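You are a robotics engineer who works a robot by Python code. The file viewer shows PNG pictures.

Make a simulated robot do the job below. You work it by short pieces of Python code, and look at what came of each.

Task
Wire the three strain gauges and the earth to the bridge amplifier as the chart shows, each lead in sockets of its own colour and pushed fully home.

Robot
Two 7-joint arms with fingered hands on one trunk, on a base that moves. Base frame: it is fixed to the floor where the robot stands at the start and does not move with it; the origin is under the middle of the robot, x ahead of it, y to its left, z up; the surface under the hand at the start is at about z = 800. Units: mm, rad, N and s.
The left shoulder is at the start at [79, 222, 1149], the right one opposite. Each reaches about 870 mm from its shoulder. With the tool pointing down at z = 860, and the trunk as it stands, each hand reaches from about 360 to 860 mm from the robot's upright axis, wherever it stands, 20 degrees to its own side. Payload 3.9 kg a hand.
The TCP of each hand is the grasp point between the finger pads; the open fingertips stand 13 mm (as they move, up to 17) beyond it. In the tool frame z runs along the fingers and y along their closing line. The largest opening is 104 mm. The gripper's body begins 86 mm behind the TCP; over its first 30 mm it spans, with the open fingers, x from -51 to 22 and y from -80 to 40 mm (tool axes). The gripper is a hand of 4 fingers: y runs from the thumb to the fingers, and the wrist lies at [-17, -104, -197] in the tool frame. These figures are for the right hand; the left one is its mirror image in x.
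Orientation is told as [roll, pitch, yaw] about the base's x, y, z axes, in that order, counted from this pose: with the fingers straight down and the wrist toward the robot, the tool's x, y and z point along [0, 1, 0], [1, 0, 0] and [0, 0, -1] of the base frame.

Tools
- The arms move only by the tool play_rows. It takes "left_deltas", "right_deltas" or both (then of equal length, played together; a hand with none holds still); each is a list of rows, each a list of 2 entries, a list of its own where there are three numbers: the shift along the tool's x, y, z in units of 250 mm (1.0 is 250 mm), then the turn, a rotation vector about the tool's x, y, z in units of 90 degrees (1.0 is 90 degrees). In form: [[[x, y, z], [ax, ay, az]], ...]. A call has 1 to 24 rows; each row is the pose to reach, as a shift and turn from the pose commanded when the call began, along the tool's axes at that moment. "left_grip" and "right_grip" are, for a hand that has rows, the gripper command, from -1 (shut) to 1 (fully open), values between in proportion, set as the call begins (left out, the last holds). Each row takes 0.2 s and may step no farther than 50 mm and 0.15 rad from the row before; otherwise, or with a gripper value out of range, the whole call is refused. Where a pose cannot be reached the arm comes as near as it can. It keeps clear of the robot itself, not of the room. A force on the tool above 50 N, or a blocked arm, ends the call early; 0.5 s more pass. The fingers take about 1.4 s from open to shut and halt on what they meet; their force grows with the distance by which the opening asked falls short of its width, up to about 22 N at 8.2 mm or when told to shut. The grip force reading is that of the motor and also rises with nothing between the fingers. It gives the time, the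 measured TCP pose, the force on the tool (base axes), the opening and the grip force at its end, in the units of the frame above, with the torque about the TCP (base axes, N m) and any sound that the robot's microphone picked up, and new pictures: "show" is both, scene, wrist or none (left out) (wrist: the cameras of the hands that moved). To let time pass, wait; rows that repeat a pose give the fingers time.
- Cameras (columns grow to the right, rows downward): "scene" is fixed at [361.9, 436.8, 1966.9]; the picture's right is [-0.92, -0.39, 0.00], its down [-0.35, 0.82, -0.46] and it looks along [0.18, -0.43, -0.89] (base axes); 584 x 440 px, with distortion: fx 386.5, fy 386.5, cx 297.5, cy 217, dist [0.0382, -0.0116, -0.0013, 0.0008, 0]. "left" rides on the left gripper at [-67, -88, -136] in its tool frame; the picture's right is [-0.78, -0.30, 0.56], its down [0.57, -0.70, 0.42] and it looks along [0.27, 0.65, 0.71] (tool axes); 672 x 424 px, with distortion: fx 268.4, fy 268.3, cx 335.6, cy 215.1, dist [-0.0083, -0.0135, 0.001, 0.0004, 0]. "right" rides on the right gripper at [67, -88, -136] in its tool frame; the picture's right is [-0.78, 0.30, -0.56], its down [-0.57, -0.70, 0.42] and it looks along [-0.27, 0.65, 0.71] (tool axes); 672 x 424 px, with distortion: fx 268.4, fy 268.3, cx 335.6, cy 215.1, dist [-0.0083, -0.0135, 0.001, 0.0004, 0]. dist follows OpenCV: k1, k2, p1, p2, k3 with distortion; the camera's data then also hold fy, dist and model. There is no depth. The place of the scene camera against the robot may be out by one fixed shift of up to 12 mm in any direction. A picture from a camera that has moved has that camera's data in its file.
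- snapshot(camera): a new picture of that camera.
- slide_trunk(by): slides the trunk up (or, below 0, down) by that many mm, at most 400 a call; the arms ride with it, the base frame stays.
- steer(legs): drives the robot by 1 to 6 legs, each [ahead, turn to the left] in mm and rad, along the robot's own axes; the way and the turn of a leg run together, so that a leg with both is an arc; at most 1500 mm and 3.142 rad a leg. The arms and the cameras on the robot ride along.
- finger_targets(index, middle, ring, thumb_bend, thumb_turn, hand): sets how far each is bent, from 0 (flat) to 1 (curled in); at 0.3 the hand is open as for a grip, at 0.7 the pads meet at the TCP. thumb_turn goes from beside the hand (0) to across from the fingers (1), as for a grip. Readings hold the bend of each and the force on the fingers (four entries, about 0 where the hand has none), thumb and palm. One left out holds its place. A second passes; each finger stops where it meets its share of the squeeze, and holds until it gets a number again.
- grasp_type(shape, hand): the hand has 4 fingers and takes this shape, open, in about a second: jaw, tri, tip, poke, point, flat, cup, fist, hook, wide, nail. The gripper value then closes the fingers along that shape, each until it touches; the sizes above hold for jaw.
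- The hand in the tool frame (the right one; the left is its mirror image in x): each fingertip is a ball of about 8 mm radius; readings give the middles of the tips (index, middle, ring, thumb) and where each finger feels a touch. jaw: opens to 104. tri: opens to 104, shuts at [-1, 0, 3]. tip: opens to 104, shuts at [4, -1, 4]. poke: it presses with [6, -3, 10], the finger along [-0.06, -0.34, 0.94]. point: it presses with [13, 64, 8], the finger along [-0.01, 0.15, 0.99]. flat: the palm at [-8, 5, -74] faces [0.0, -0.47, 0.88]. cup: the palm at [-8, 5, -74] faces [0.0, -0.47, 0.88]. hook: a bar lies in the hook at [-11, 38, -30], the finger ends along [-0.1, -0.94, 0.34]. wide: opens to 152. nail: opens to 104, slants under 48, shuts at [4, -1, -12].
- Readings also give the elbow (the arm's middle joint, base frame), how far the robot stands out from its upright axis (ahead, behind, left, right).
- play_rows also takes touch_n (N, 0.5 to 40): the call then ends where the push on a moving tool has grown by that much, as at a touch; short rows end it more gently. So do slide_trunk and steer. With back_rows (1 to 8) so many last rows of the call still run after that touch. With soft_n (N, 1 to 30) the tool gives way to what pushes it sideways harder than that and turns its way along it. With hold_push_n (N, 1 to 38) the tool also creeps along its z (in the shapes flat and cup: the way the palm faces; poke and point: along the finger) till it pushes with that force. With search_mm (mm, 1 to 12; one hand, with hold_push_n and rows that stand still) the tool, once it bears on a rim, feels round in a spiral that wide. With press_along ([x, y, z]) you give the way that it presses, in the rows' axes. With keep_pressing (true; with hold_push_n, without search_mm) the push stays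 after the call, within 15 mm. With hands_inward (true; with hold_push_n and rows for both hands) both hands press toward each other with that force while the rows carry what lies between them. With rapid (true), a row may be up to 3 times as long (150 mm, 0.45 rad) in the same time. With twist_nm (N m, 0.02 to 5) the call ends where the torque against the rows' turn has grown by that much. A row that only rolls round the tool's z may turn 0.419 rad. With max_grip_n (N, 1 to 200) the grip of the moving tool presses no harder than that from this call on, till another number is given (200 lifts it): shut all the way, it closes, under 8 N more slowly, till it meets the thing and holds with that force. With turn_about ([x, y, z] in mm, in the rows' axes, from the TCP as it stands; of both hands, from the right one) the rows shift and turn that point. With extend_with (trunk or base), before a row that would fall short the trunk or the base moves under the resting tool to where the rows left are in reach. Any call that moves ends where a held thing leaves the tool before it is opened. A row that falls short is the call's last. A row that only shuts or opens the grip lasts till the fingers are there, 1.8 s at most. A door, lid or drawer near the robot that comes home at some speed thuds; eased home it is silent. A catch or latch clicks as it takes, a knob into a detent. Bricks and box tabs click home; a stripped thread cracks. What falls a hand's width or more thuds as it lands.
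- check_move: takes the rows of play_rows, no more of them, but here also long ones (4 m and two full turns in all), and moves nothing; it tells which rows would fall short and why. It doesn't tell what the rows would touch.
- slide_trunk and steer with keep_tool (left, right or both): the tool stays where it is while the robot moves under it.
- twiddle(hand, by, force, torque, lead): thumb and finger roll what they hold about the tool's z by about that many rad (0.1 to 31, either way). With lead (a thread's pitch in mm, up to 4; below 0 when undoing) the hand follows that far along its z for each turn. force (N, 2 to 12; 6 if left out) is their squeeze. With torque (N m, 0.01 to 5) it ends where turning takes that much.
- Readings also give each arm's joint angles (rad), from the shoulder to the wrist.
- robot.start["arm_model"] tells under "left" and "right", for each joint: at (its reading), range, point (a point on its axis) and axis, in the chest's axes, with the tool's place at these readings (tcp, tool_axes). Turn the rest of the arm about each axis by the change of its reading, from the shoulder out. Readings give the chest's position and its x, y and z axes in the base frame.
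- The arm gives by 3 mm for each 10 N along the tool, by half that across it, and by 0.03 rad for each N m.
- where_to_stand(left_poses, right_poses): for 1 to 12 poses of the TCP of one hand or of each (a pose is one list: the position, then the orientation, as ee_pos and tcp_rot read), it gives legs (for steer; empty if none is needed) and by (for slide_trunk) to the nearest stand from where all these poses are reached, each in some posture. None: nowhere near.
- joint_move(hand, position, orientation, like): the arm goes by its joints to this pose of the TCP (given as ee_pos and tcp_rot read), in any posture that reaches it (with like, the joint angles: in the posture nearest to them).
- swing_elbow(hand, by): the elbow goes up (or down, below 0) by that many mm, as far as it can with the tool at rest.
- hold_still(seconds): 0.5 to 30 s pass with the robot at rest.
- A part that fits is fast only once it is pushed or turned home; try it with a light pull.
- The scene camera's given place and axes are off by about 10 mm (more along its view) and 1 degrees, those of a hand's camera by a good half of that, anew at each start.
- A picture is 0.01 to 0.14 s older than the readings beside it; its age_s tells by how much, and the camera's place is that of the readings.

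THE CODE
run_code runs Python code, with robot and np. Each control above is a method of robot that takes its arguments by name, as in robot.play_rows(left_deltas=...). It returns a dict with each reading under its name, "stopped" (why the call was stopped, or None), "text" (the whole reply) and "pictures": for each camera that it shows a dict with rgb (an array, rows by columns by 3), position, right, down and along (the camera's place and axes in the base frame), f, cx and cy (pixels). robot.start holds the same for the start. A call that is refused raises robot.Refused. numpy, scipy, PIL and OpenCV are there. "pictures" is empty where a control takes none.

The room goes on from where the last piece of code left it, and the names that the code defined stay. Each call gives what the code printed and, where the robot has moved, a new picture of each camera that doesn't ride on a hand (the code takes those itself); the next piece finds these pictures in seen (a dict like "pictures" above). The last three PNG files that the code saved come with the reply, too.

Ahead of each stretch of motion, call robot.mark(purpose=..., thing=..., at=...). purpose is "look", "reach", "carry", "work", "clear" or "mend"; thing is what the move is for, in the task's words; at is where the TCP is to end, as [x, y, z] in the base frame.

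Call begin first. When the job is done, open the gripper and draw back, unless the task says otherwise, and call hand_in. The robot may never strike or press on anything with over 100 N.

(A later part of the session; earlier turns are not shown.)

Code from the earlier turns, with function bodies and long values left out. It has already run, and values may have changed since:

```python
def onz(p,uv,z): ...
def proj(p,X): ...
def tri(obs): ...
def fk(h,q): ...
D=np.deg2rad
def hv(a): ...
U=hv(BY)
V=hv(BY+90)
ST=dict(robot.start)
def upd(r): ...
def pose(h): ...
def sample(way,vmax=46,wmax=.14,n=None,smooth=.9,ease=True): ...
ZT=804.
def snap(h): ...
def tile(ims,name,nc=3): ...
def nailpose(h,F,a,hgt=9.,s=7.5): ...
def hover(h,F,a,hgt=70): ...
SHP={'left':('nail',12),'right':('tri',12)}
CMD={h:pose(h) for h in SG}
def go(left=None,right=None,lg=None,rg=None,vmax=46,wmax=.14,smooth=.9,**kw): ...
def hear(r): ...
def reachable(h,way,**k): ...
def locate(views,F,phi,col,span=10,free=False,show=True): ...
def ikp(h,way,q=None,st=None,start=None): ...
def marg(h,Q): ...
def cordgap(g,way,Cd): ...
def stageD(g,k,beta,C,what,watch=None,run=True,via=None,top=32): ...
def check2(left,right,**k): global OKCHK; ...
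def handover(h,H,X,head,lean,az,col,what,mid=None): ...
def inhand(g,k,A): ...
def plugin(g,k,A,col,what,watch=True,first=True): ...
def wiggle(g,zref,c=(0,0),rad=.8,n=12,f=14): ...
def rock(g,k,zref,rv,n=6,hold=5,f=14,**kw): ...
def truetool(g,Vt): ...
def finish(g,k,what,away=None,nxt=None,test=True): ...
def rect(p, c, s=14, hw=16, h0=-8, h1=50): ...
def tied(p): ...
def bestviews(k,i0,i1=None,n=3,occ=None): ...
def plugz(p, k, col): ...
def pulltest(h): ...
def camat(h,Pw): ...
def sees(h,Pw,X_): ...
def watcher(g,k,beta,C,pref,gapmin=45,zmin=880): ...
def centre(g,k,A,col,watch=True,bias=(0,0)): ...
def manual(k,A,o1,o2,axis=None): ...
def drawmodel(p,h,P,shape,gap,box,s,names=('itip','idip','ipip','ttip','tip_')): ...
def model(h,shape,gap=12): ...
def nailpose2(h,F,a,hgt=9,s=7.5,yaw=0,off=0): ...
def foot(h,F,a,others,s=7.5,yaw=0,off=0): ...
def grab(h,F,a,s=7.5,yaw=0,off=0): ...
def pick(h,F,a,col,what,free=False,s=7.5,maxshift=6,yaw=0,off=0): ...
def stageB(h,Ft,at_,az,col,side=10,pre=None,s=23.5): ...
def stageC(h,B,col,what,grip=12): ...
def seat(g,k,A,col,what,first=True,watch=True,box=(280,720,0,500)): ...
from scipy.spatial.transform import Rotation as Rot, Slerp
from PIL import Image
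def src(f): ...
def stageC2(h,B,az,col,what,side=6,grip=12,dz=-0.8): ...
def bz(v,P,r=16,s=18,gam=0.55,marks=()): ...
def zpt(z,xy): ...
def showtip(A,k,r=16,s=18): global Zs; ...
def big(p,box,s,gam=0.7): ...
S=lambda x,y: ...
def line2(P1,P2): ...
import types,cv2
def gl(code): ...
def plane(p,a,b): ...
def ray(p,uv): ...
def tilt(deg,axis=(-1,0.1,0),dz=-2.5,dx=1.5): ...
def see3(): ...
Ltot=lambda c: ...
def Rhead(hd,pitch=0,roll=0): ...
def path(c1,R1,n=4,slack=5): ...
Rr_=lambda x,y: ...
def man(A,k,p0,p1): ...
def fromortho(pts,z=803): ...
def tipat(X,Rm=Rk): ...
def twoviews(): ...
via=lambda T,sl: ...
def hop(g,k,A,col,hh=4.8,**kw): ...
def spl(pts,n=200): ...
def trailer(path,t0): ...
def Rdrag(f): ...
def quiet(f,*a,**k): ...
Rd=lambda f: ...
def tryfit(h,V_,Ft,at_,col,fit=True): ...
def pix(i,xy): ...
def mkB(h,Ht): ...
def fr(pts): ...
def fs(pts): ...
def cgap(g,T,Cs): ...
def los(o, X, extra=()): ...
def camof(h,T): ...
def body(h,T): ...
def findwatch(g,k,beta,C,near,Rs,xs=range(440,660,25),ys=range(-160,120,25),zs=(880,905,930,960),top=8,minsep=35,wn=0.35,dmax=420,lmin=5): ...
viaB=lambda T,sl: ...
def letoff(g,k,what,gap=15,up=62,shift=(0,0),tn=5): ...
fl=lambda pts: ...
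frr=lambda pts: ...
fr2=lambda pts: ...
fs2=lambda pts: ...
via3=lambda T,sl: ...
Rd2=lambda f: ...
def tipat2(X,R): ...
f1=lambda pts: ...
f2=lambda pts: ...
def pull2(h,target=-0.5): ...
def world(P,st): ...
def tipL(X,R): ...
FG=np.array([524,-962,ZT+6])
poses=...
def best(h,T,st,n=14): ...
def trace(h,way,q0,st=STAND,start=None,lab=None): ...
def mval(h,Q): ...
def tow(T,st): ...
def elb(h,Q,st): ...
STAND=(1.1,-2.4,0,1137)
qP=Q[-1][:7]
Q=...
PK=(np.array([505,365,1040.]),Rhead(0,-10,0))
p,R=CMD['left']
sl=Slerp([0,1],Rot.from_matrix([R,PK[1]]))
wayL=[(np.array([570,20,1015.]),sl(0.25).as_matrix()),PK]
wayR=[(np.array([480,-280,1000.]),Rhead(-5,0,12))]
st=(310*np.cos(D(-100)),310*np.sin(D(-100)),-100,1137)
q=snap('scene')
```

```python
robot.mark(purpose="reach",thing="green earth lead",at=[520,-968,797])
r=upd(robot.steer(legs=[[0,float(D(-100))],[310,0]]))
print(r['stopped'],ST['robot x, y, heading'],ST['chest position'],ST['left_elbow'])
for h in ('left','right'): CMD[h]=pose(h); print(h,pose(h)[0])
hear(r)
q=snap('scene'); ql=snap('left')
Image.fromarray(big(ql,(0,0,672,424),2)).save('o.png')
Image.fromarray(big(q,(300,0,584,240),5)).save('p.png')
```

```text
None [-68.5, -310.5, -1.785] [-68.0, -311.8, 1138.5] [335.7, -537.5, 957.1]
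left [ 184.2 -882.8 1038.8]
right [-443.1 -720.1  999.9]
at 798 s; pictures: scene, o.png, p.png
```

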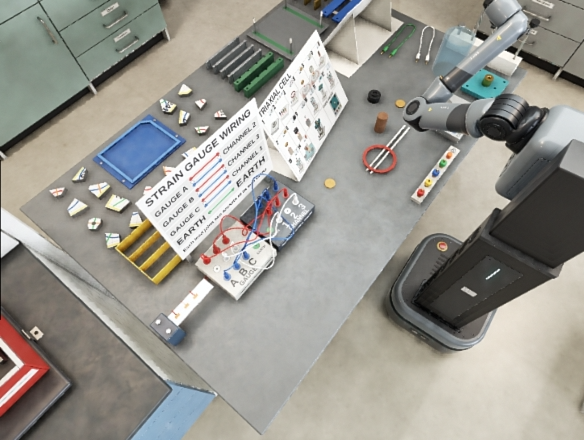

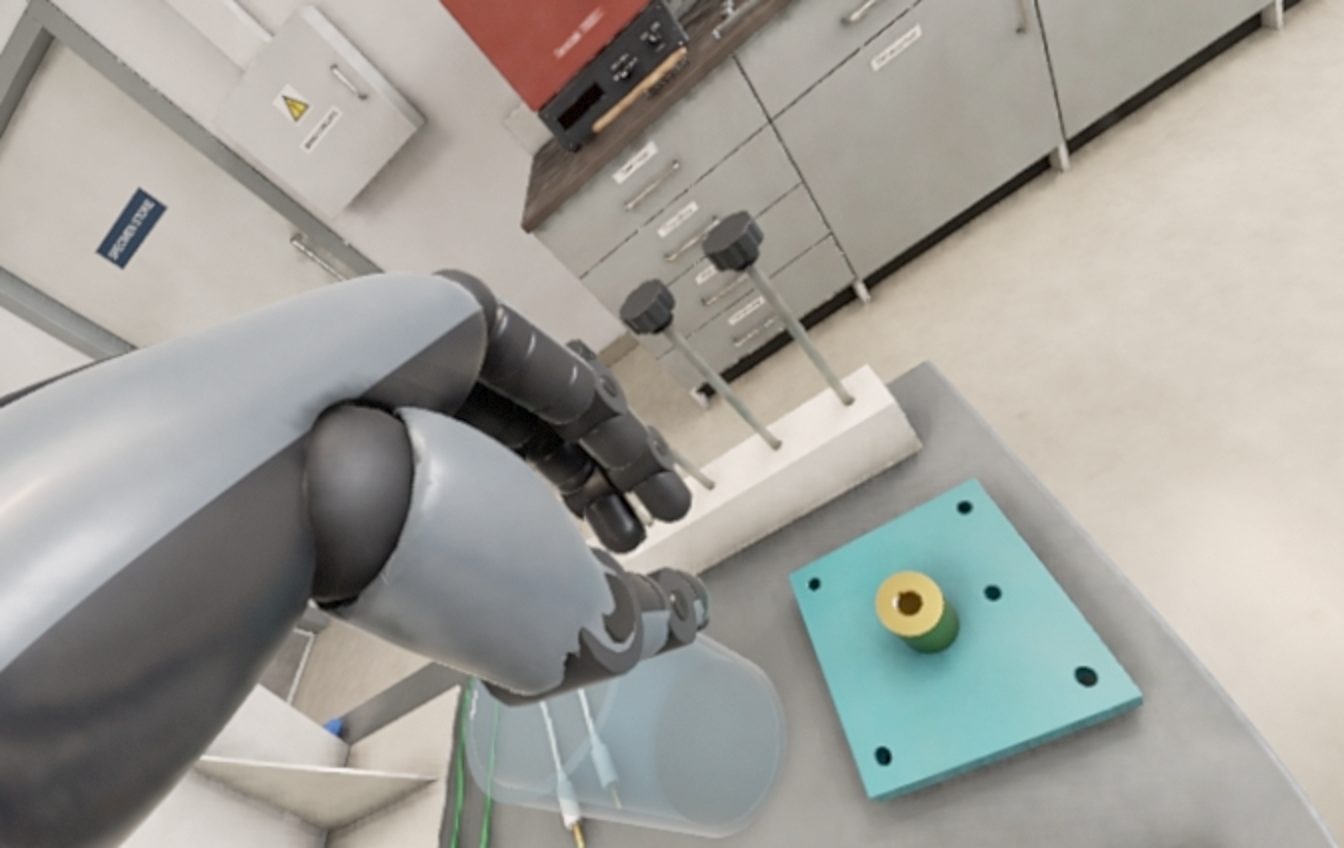

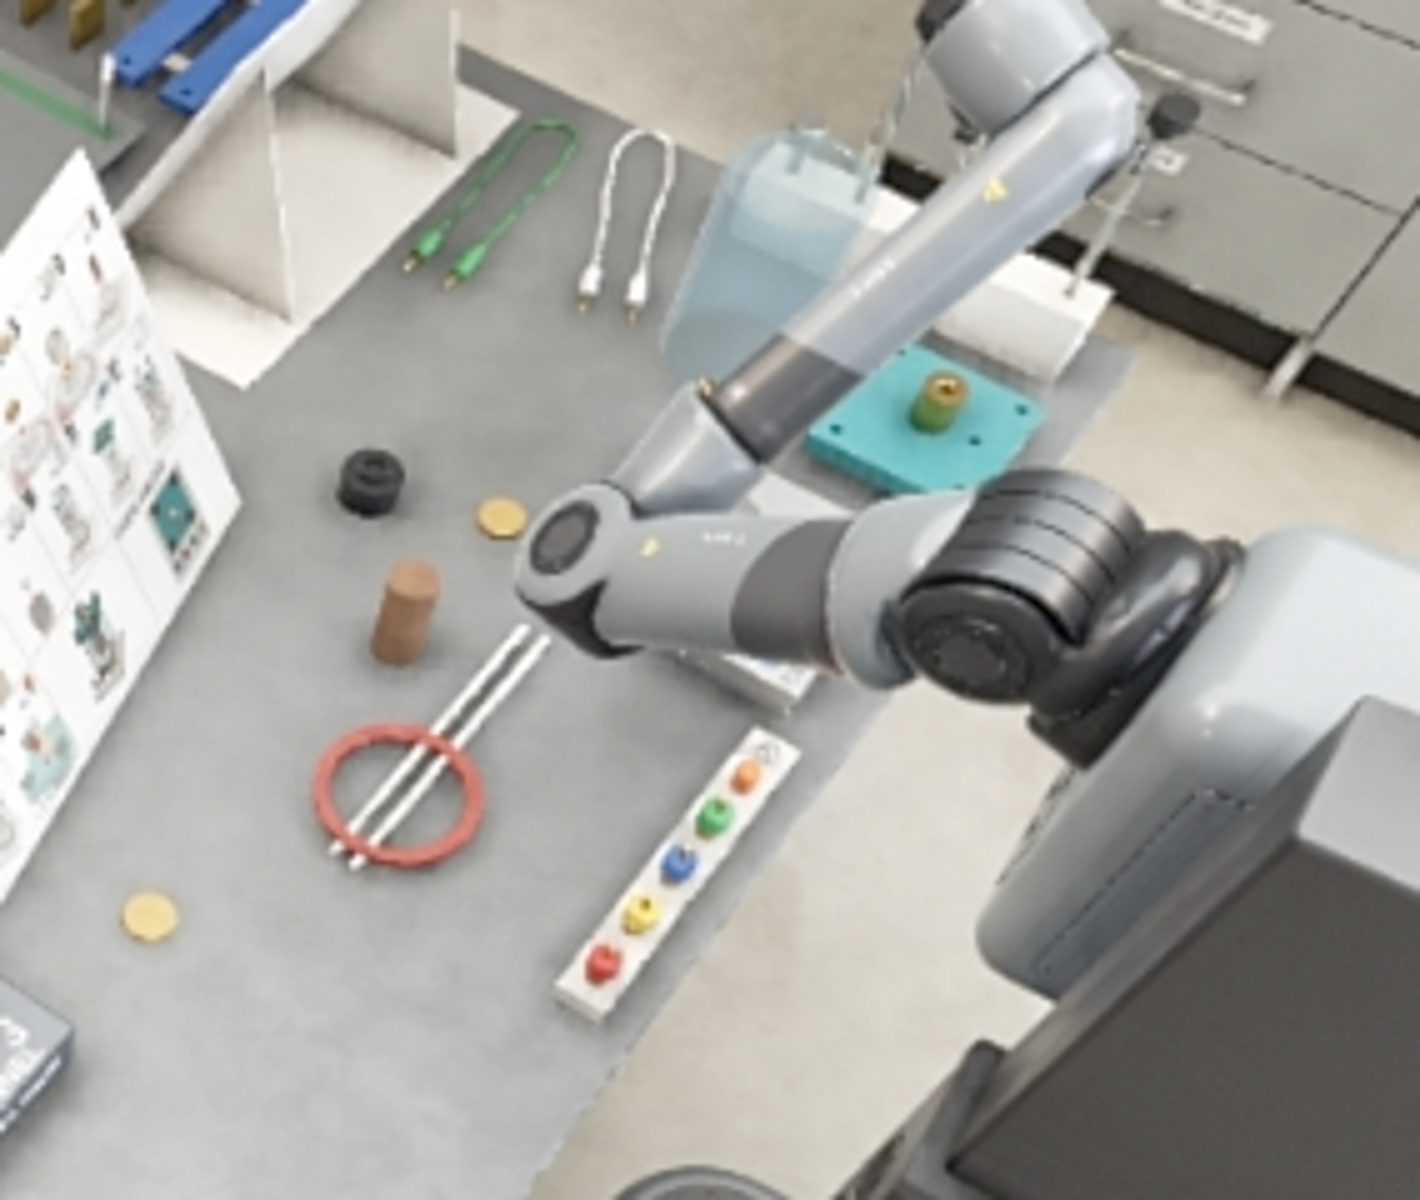

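```python
STAND=(-68.0,-311.8,np.rad2deg(-1.785),1138.5)
h2=lambda x,y:np.array([x/2-0.25,y/2-0.25])
base=np.array([onz(ql,h2(*u),ZT) for u in [(783,735),(765,795),(725,835),(770,685),(735,652)]]); print(base.round(0))
def circ(P):
    A_=np.c_[2*P[:,0],2*P[:,1],np.ones(len(P))]; s=np.linalg.lstsq(A_,(P[:,:2]**2).sum(1),rcond=None)[0]; return s[:2],np.sqrt(s[2]+s[0]**2+s[1]**2)
print(circ(base))
for z in (930,950,970,990): print(z,[onz(ql,h2(*u),z).round(0)[:2].tolist() for u in [(468,715),(478,770),(505,803)]])
s5=lambda x,y:np.array([x/5+300-0.4,y/5-0.4])
print('knob',tri(ql,h2(733,243),q,s5(1175,115)))
print('rod foot',tri(ql,h2(848,402),q,s5(1072,293)))
for u in [(848,402),(776,444),(710,486),(650,522)]: print(onz(ql,h2(*u),850).round(0))
b0=onz(q,s5(398,645),ZT); print('brown',b0,[ (z,onz(q,s5(413,580),z).round(0)) for z in (860,875,890)])
print('cap',onz(q,s5(370,490),ZT+10),'rack',[onz(q,s5(*u),ZT+4).round(0) for u in [(245,387),(518,112),(292,320),(456,155)]])
print('Wplugs',onz(ql,h2(575,822),ZT+6),onz(ql,h2(612,787),ZT+6),onz(q,s5(587,293),ZT+6),onz(q,s5(635,302),ZT+6))
print('Gplugs',onz(q,s5(420,253),ZT+6),onz(q,s5(460,272),ZT+6))
```

```text
[[ 255. -924.  799.]
 [ 284. -904.  799.]
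 [ 319. -901.  799.]
 [ 246. -954.  799.]
 [ 256. -990.  799.]]
(array([ 303.4 , -956.75]), np.float64(57.77959110021078))
930 [[385.0, -996.0], [380.0, -958.0], [363.0, -929.0]]
950 [[363.0, -975.0], [358.0, -941.0], [342.0, -915.0]]
970 [[340.0, -954.0], [336.0, -923.0], [322.0, -900.0]]
990 [[318.0, -934.0], [314.0, -906.0], [302.0, -885.0]]
Traceback (most recent call last):
  File "code417", line 9, in <module>
    print('knob',tri(ql,h2(733,243),q,s5(1175,115)))
                 ~~~^^^^^^^^^^^^^^^^^^^^^^^^^^^^^^^
TypeError: tri() takes 1 positional argument but 4 were given
at 798 s; pictures: none, as the robot has not moved
```

```python
print('knob',tri([(ql,h2(733,243)),(q,s5(1175,115))]))
print('rod foot',tri([(ql,h2(848,402)),(q,s5(1072,293))]))
for u in [(848,402),(776,444),(710,486),(650,522)]: print(onz(ql,h2(*u),850).round(0))
b0=onz(q,s5(398,645),ZT); print('brown',b0,[ (z,onz(q,s5(413,580),z).round(0)) for z in (860,875,890)])
print('cap',onz(q,s5(370,490),ZT+10),'rack',[onz(q,s5(*u),ZT+4).round(0) for u in [(245,387),(518,112),(292,320),(456,155)]])
print('Wplugs',onz(ql,h2(575,822),ZT+6),onz(ql,h2(612,787),ZT+6),onz(q,s5(587,293),ZT+6),onz(q,s5(635,302),ZT+6))
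print('Gplugs',onz(q,s5(420,253),ZT+6),onz(q,s5(460,272),ZT+6))
```

```text
knob (array([   54.32, -1116.96,   970.92]), [np.float64(0.9166996589147633), np.float64(0.3347312856589186)])
rod foot (array([   74.12, -1016.59,   883.67]), [np.float64(3.705632939382437), np.float64(1.3233191371451216)])
[   71. -1048.   850.]
[  129. -1066.   850.]
[  190. -1082.   850.]
[  249. -1099.   850.]
brown [ 452.43 -567.3   799.17] [(860, array([ 456., -576.,  860.])), (875, array([ 455., -562.,  875.])), (890, array([ 453., -548.,  890.]))]
cap [ 518.19 -698.05  809.17] rack [array([ 647., -772.,  803.]), array([  533., -1176.,   803.]), array([ 636., -858.,  803.]), array([  568., -1102.,   803.])]
Wplugs [ 423.59 -968.12  805.17] [ 384.9  -969.89  805.17] [ 417.77 -977.7   805.17] [ 378.18 -982.17  805.17]
Gplugs [ 560.8  -971.55  805.17] [ 522.92 -962.29  805.17]
at 798 s; pictures: none, as the robot has not moved
```

```python
def cyl(X,c,r,top):
    dr=np.linalg.norm(X[:,:2]-c,axis=1)-r; dz=X[:,2]-top
    return np.where((dr>0)&(dz>0),np.hypot(dr,dz),np.maximum(dr,dz))
def farclear(h,T,q_=None,st=None):
    B_=body(h,T); names=list(model(h,*SHP[h])[1])
    if q_ is not None:
        P=world(fk(h,q_[:7])[2],st or STAND)
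        for a_,b_,nm,rr in ((P[1],P[3],'upper',58),(P[3],P[5],'fore',48)):
            for f in np.linspace(0,1,7): B_=np.vstack([B_,np.r_[a_+(b_-a_)*f,rr]]); names.append(nm)
    X=B_[:,:3]; r=B_[:,3]
    o={'tube':cyl(X,np.array([301,-958]),56,960)-r,'brown':cyl(X,np.array([453,-567]),22,876)-r,'ped':cyl(X,np.array([275,-745]),60,885)-r,
       'rods':np.min([cyl(X,np.array(c),22,990) for c in [(60,-1080),(120,-1095),(185,-1110),(250,-1125)]],axis=0)-r,
       'rack':np.maximum((846-X@U+(X[:,2]-803)/1.6)*0.85,np.maximum(X@V+600,X[:,2]-1030))-r,
       'triax':np.maximum(625+(X[:,2]-805)*0.25+(X[:,1]+230)*0.07-X[:,0],np.maximum(X[:,1]+230,np.maximum(-680-X[:,1],X[:,2]-1130)))-r}
    return {k:(round(float(v.min())),names[v.argmin()]) for k,v in o.items()}
def farway(h,way,lim=70):
    ps=sample([CMD[h]]+way); Q=ikp(h,way); best={}
    for T_,q_ in zip(ps,Q):
        for k,v in farclear(h,T_,q_).items():
            if k not in best or v[0]<best[k][0]: best[k]=v
    print(len(ps),'rows',marg(h,Q),Q[-1][:7].round(1),'elbow',elb(h,Q[-1:],STAND).round(0),{k:v for k,v in best.items() if v[0]<lim})
FG=np.array([526,-955,ZT+6]); aG=hv(78)
SHP['left']=('nail',24)
Hh=hover('left',FG,aG,66); T=nailpose('left',FG,aG); print(Hh[0],T[0],np.rad2deg(np.arctan2(T[1][1,1],T[1][0,1])))
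LK=(np.array([492,-915,930.]),Rhead(-18,0,0))
way=[(np.array([340,-880,1040.]),Rhead(-70,-8,0)),(np.array([450,-885,1000.]),Rhead(-38,-3,0)),LK]
farway('left',way); farway('left',way+[Hh,T]); print(reachable('left',way+[Hh,T]))
```

```text
[ 511.47 -943.41  852.97] [ 525.22 -957.65  795.97] -1.000000000000008
12 rows m0.18(j4) |q6|min 1.65 e0 [ 0.2  0.9  0.3  1.5  0.2 -1.7  1.1] elbow [[ 344. -555.  980.]] {'brown': (69, 'upper')}
16 rows m0.18(j4) |q6|min 1.46 e0 [ 0.5  0.8  0.   0.9  0.1 -1.5  1.4] elbow [[ 302. -612.  983.]] {'tube': (19, 'wrist'), 'brown': (69, 'upper'), 'ped': (54, 'fore'), 'rack': (36, 'ipip')}
True
at 798 s; pictures: scene
```

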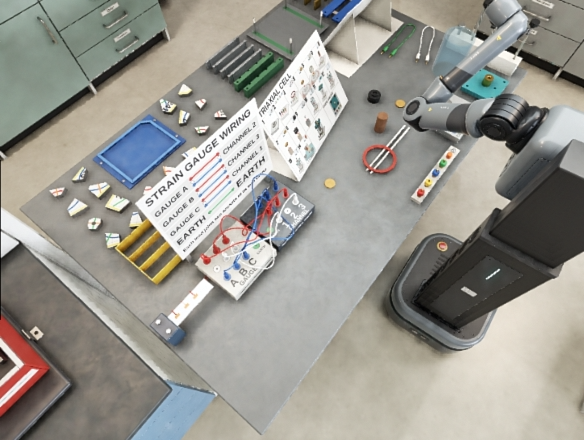

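```python
robot.mark(purpose="reach",thing="green earth lead",at=[float(v) for v in T[0]])
r=go(left=way,vmax=42,wmax=0.13)
upd(robot.grasp_type(shape='nail',hand='left')); SHP['left']=('nail',104); CMD['left']=way[-1]
print(ST['left_elbow'],ST['chest position'])
q=snap('scene'); ql=snap('left')
Image.fromarray(big(ql,(0,0,672,424),2)).save('o.png')
Image.fromarray(big(q,(340,0,540,150),7)).save('p.png')
```

```text
left t 800.7 stop: None p [491.6, -915.0, 930.6] F [0.3, -0.6, 0.1] T [-0.02, -0.01, -0.03] gap 14.2 grip 0.0 ff [0.1, 0.0, 0.0, 0.1, 0.0, 0.1] q [0.213, 0.909, 0.286, 1.531, 0.213, -1.742, 1.129]
   err [-0.4  0.   0.6] [-0.09  0.09  0.12]
[341.8, -555.1, 980.8] [-68.4, -311.3, 1139.4]
at 802 s; pictures: scene, o.png, p.png
```

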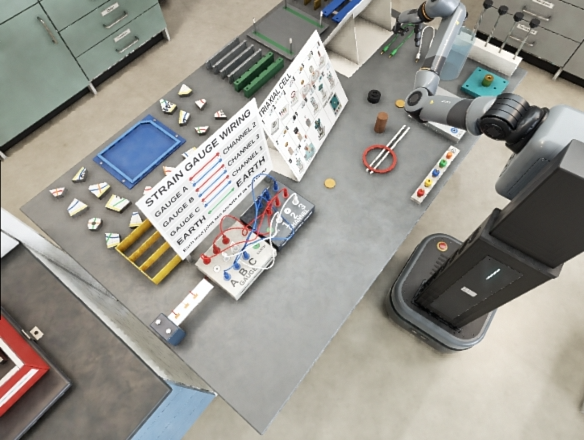

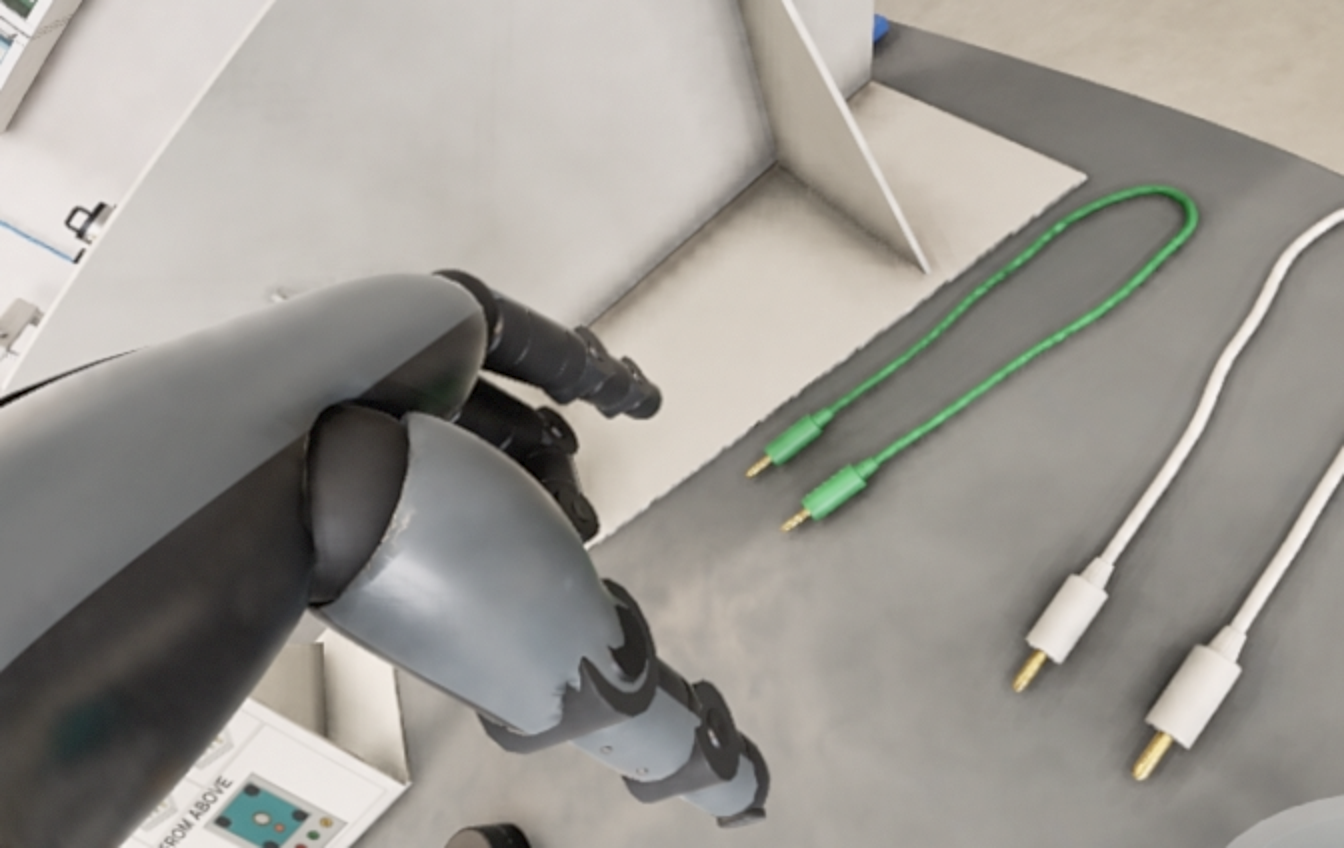

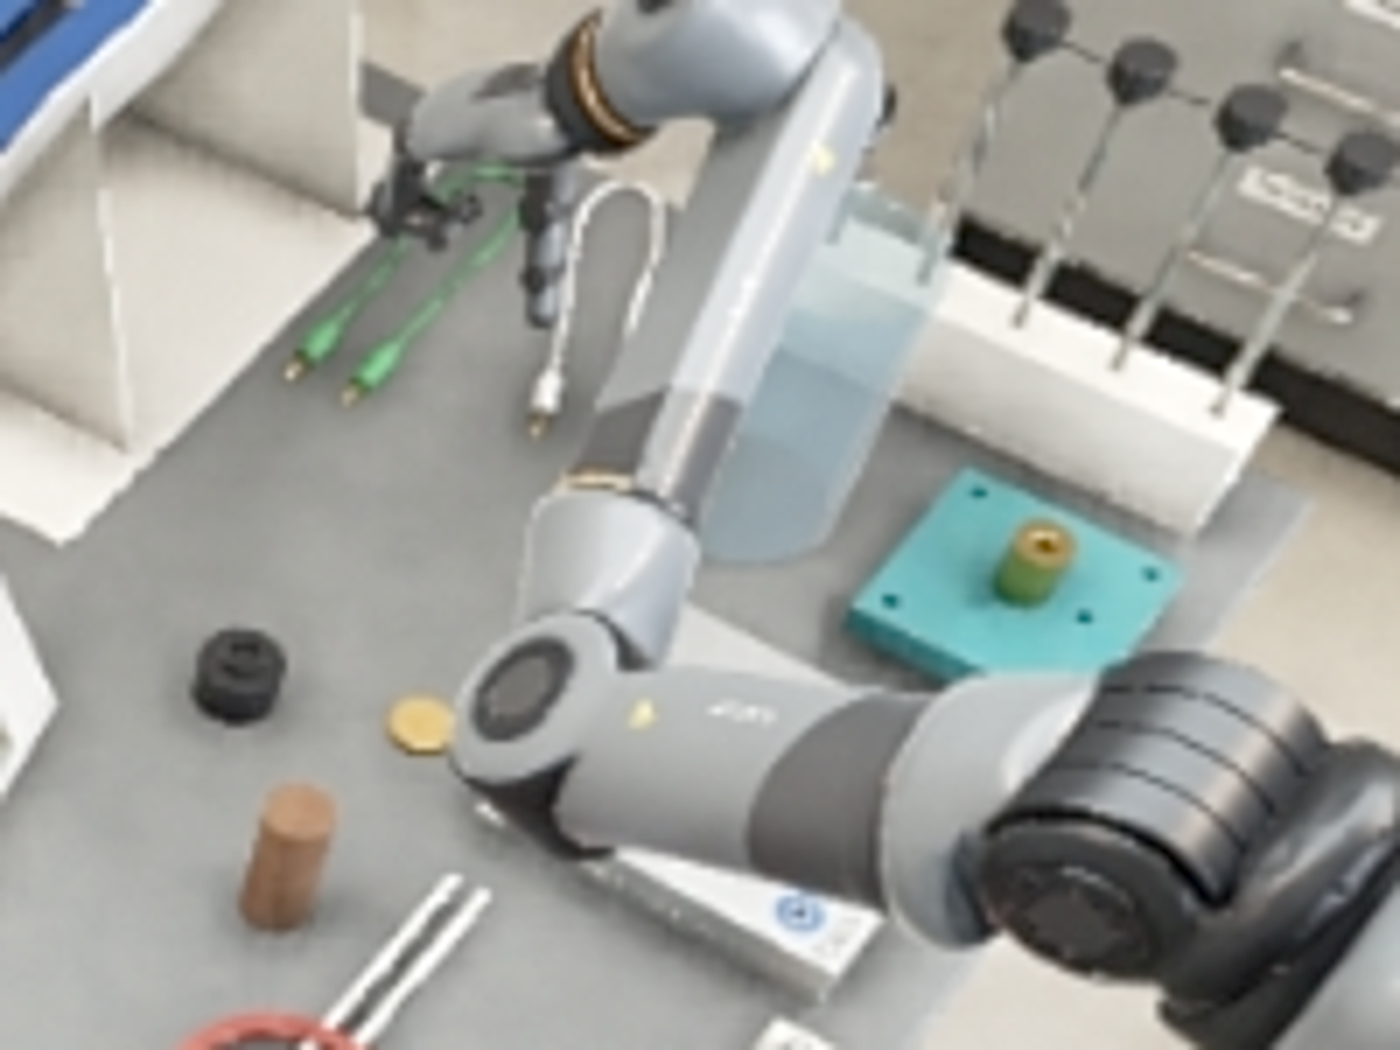

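```python
s7=lambda x,y:np.array([x/7+340-0.43,y/7-0.43])
qn=np.array(ST['left_joint angles']); pp,RR,P,Ax=fk('left',qn); Pw=world(P,STAND); Rb=Rot.from_euler('z',STAND[2],degrees=True).as_matrix(); Aw_=Ax@Rb.T
print(Pw.round(0),Aw_[5].round(2),Aw_[4].round(2))
for u in [(893,100),(878,60),(868,150),(800,270),(745,400)]:
    print(u,[onz(q,s7(*u),z).round(0).tolist() for z in (1060,1100)])
print([(proj(q,Pw[5]+Aw_[5]*t)-[340,0])*7 for t in (-80,-60,0,60,80)])
V_=[snap('left')]
Gn,an,i1=locate(V_,onz(ql,h2(812,510),ZT+6),78,'g',span=8)
Gf,af,i2=locate(V_,onz(ql,h2(772,457),ZT+6),78,'g',span=8)
Wf,awf,i3=locate(V_,onz(ql,h2(1043,652),ZT+6),95,'w',span=8)
Wn,awn,i4=locate(V_,onz(ql,h2(1167,732),ZT+6),95,'w',span=8)
tile(i1+i2+i3+i4,'o.png',2)
print('rack edge',[ (onz(ql,h2(*u),ZT+3)@U).round(0) for u in [(600,540),(800,388),(1085,177)]],'toe',onz(ql,h2(928,270),ZT+3), 'W loop',onz(ql,h2(1340,215),ZT+2))
```

```text
[[  67. -413. 1139.]
 [ 134. -432. 1139.]
 [ 197. -461. 1087.]
 [ 342. -555.  978.]
 [ 359. -665. 1002.]
 [ 397. -867. 1126.]
 [ 429. -877. 1082.]] [-0.82 -0.18 -0.54] [ 0.05  0.92 -0.39]
(893, 100) [[302.0, -938.0, 1060.0], [305.0, -877.0, 1100.0]]
(878, 60) [[315.0, -965.0, 1060.0], [318.0, -903.0, 1100.0]]
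(868, 150) [[306.0, -897.0, 1060.0], [308.0, -837.0, 1100.0]]
(800, 270) [[317.0, -801.0, 1060.0], [319.0, -745.0, 1100.0]]
(745, 400) [[321.0, -705.0, 1060.0], [323.0, -654.0, 1100.0]]
[array([593.79, -93.8 ]), array([623.53, -66.78]), array([710.5 ,  12.04]), array([794.22,  87.68]), array([821.44, 112.23])]
plug [ 527.36 -953.56  805.17] phi 76.4 tilt -0.0 q 0.97
plug [ 565.38 -962.37  805.17] phi 76.5 tilt -0.0 q 1.0
plug [ 420.61 -969.26  805.17] phi 95.0 tilt -0.0 q 0.63
plug [ 381.52 -973.19  805.17] phi 95.4 tilt -0.0 q 0.62
rack edge [np.float64(833.0), np.float64(834.0), np.float64(833.0)] toe [  569.64 -1096.46   802.17] W loop [  437.09 -1179.41   801.17]
at 802 s; pictures: o.png
```

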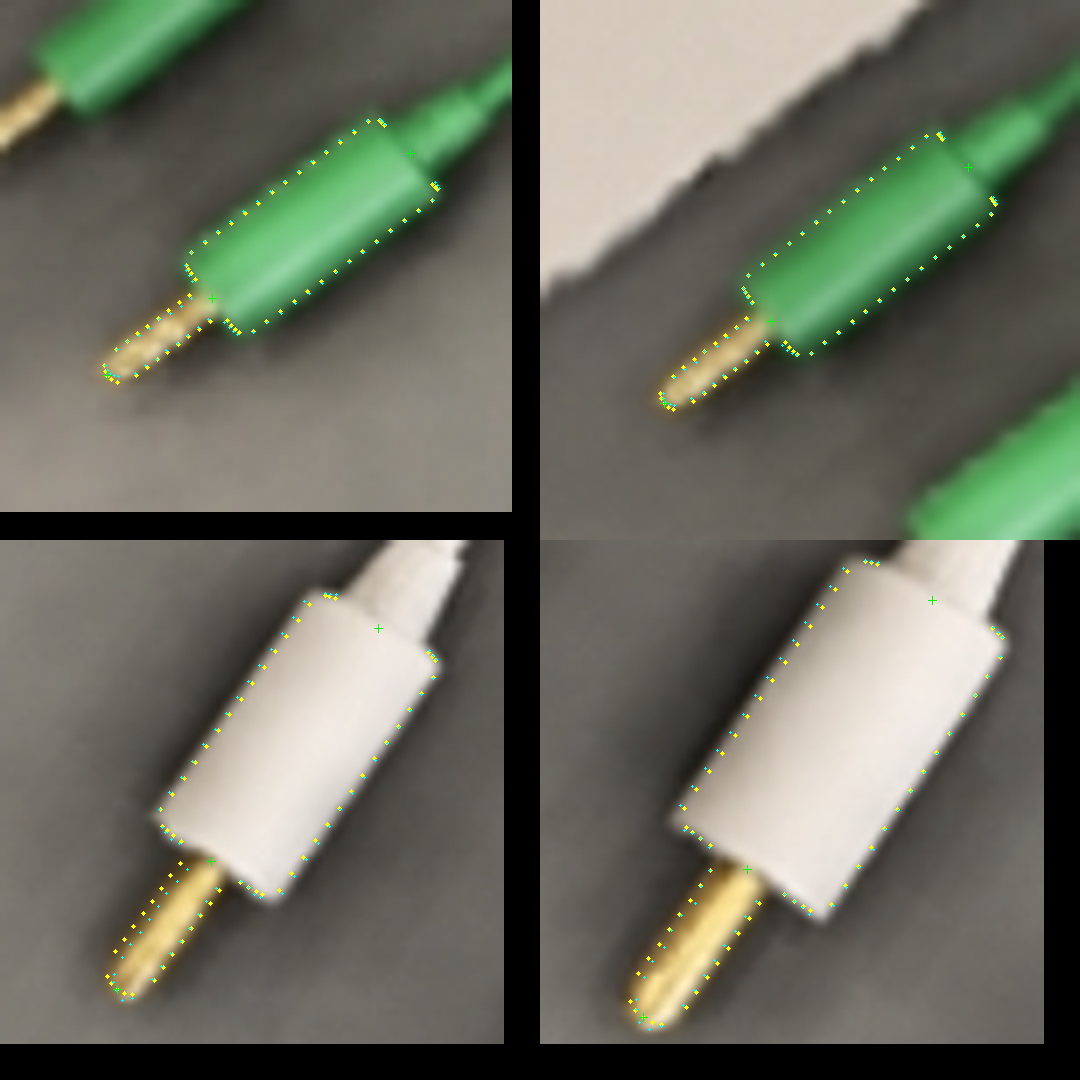

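```python
def farclear(h,T,q_=None,st=None):
    st=st or STAND
    B_=body(h,T); names=list(model(h,*SHP[h])[1])
    if q_ is not None:
        _,_,P,Ax=fk(h,q_[:7]); P=world(P,st); ax=Rot.from_euler('z',st[2],degrees=True).apply(Ax[5])
        fe=P[5]+72*ax
        for a_,b_,nm,rr in ((P[1],P[3],'upper',58),(P[3],P[4],'fore',50),(P[4],fe,'fore2',44),(fe,P[5]+90*ax,'fend',30)):
            for f in np.linspace(0,1,6): B_=np.vstack([B_,np.r_[a_+(b_-a_)*f,rr]]); names.append(nm)
    X=B_[:,:3]; r=B_[:,3]
    o={'tube':cyl(X,np.array([301,-958]),56,960)-r,'brown':cyl(X,np.array([453,-567]),22,876)-r,'ped':cyl(X,np.array([275,-745]),60,885)-r,
       'rods':np.min([cyl(X,np.array(c),22,990) for c in [(60,-1080),(120,-1095),(185,-1110),(250,-1125)]],axis=0)-r,
       'rack':np.maximum((846-X@U+(X[:,2]-803)/1.6)*0.85,np.maximum(X@V+600,X[:,2]-1030))-r,
       'triax':np.maximum(625+(X[:,2]-805)*0.25+(X[:,1]+230)*0.07-X[:,0],np.maximum(X[:,1]+230,np.maximum(-680-X[:,1],X[:,2]-1130)))-r}
    return {k:(round(float(v.min())),names[v.argmin()]) for k,v in o.items()}
print('pinch in place:'); SHP['left']=('nail',24); farway('left',[hover('left',Gn,an,66),nailpose('left',Gn,an)])
CL=np.array([-0.5,59.5,3.5])
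def claw(X,hd,pt=8): 
    R=Rhead(hd,pt,0); return (np.array(X,float)-R@CL,R)
def at3(F,a,s,z): return np.r_[(F+s*a)[:2],ZT+z]
SHP['left']=('tri',104)
c0=claw(at3(Gn,an,-64,45),-104); c1=claw(at3(Gn,an,-64,9),-104); c2=claw(at3(Gn,an,100,9),-104)
p,R=CMD['left']; sl=Slerp([0,1],Rot.from_matrix([R,c0[1]]))
mid_=(np.array([515,-935,905.]),sl(0.6).as_matrix())
print(c0[0],c2[0]); farway('left',[mid_,c0,c1,c2])
Fnew=Gn+137*an
farway('left',[mid_,c0,c1,c2,(c2[0]+[0,0,50],c2[1]),hover('left',Fnew,an,66),nailpose('left',Fnew,an)])
print(reachable('left',[mid_,c0,c1,c2]))
```

```text
pinch in place:
5 rows m0.29(j6) |q6|min 1.45 e0 [ 0.4  0.8  0.1  0.9  0.1 -1.4  1.4] elbow [[ 303. -608.  980.]] {'tube': (-36, 'fend'), 'ped': (23, 'fore'), 'rack': (35, 'ipip')}
[ 526.97 -959.2   855.92] [ 565.43 -799.77  819.92]
16 rows m0.31(j6) |q6|min 1.29 e0 [-0.2  1.   0.7  1.3  1.2 -1.4 -0.7] elbow [[ 389. -450.  998.]] {'rack': (52, 'mtip'), 'triax': (-4, 'wrist')}
30 rows m0.31(j6) |q6|min 1.29 e0 [-0.1  0.8  0.4  1.5  0.1 -1.6  1.4] elbow [[ 339. -478.  938.]] {'brown': (29, 'fore'), 'ped': (36, 'fore2'), 'rack': (6, 'idip'), 'triax': (4, 'wrist')}
True
at 802 s; pictures: scene
```

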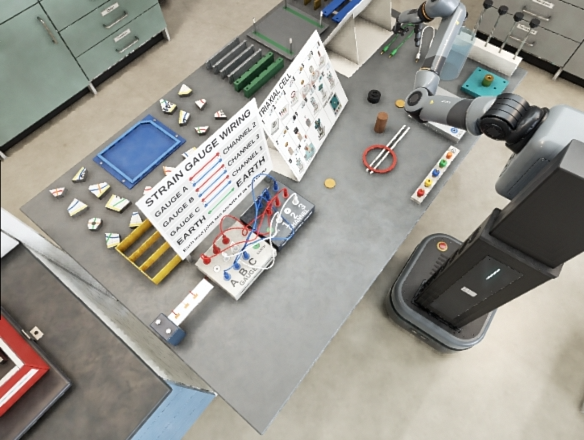

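```python
print('triax corner',onz(ql,h2(410,785),ZT))
c0=claw(at3(Gn,an,-64,40),-104,11); c1=claw(at3(Gn,an,-64,9),-104,11); c2=claw(at3(Gn,an,96,9)+[-8,0,0],-104,11)
p,R=CMD['left']; sl=Slerp([0,1],Rot.from_matrix([R,c0[1]]))
mid_=(np.array([515,-940,900.]),sl(0.6).as_matrix())
farway('left',[mid_,c0,c1,c2])
robot.mark(purpose="reach",thing="green earth lead",at=[float(v) for v in c1[0]])
upd(robot.grasp_type(shape='tri',hand='left'))
r=go(left=[mid_,c0],vmax=40,wmax=0.135)
print(ST['left_fingertips'],ST['left_elbow'])
ql=snap('left'); p,R=pose('left'); tp=[p+R@np.array(t) for t in ST['left_fingertips']]; print(np.round(tp,1))
im=big(ql,(236,100,572,424),4).copy()
for t in tp[:2]:
    u=(proj(ql,[t[0],t[1],ZT+2])-[236,100]+0.5)*4; cv2.drawMarker(im,(int(u[0]),int(u[1])),(255,0,0),cv2.MARKER_CROSS,14,1)
Image.fromarray(im).save('o.png')
```

```text
triax corner [ 614.   -648.27  799.17]
16 rows m0.31(j6) |q6|min 1.32 e0 [-0.2  1.   0.6  1.4  1.2 -1.4 -0.6] elbow [[ 389. -457. 1001.]] {'tube': (69, 'tmcp'), 'rack': (55, 'mtip'), 'triax': (11, 'wrist')}
left t 805.8 stop: None p [527.1, -959.6, 854.9] F [0.3, 0.7, -0.7] T [-0.04, 0.0, -0.01] gap 95.8 grip 0.0 ff [0.0, 0.0, 0.0, 0.0, 0.0, 0.1] q [0.613, 1.101, 0.11, 0.66, 1.07, -1.346, -0.698]
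   err [0.3  0.27 0.94] [ 0.07 -0.19  0.09]
[[-12.2, 58.4, 2.5], [10.9, 60.2, 4.2], [30.3, -7.3, -54.0], [-0.1, -60.1, 0.9]] [339.4, -624.3, 1064.1]
[[  501.6 -1011.8   841.2]
 [  523.7 -1018.8   839.2]
 [  555.6  -970.    909.4]
 [  541.2  -902.2   865.6]]
at 807 s; pictures: scene, o.png
```

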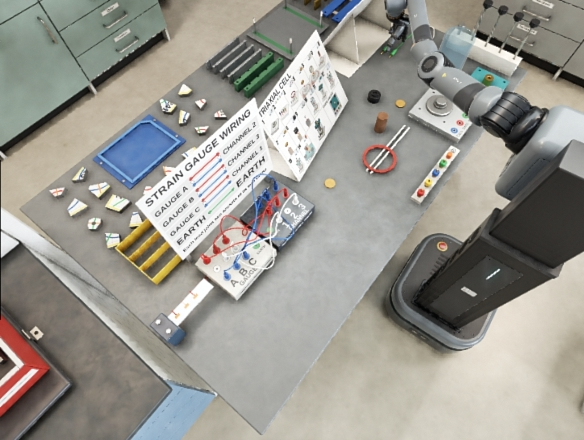

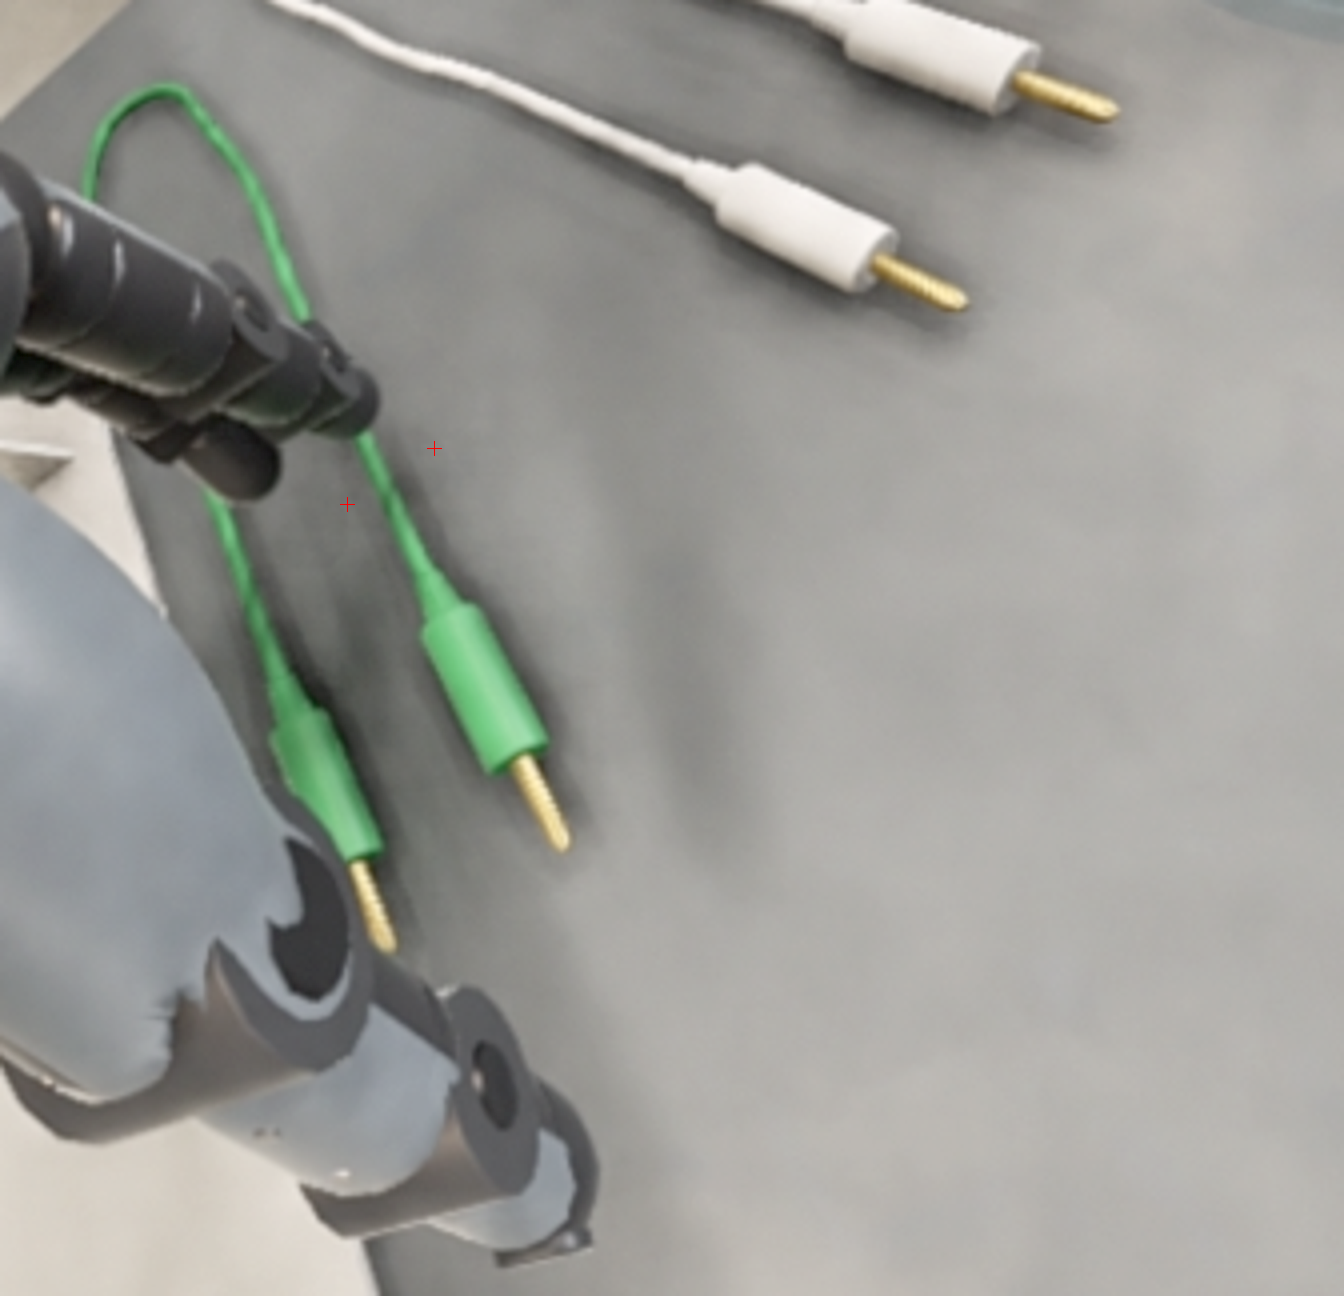

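```python
c1=claw(at3(Gn,an,-62,10),-104,11); c2=claw(at3(Gn,an,96,10)+[-8,0,0],-104,11)
r=go(left=[c1],vmax=12,touch_n=3.5)
p,R=pose('left'); print(np.round([p+R@np.array(t) for t in ST['left_fingertips'][:2]],1))
robot.mark(purpose="carry",thing="green earth lead",at=[float(v) for v in c2[0]])
r=go(left=[c2],vmax=14)
p,R=pose('left'); print(np.round([p+R@np.array(t) for t in ST['left_fingertips'][:2]],1),ST['left_elbow'])
q=snap('scene'); ql=snap('left')
Image.fromarray(big(ql,(0,0,672,424),2)).save('o.png')
Image.fromarray(big(q,(300,0,500,150),7)).save('p.png')
```

```text
left t 810.7 stop: None p [525.4, -957.5, 824.5] F [0.3, -0.2, 2.0] T [-0.1, 0.02, 0.02] gap 95.4 grip 0.1 ff [0.0, 2.1, 0.0, 0.0, 0.0, 0.1] q [0.59, 1.068, 0.112, 0.632, 1.07, -1.288, -0.724]
   err [-1.87  0.43  0.54] [-0.05 -0.22  0.25]
[[  500.1 -1009.8   810.9]
 [  522.2 -1016.7   808.9]]
left t 814.0 stop: None p [555.4, -804.3, 824.4] F [0.1, 0.3, 3.1] T [-0.2, 0.05, -0.05] gap 95.8 grip 0.2 ff [0.0, 3.1, 0.1, 0.0, 0.1, 0.0] q [-0.206, 0.998, 0.632, 1.358, 1.187, -1.407, -0.606]
   err [-0.92  0.03  0.44] [-0.28 -0.16  0.08]
[[ 529.9 -856.6  811. ]
 [ 552.  -863.6  809.1]] [388.2, -457.5, 999.2]
at 815 s; pictures: scene, o.png, p.png
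```

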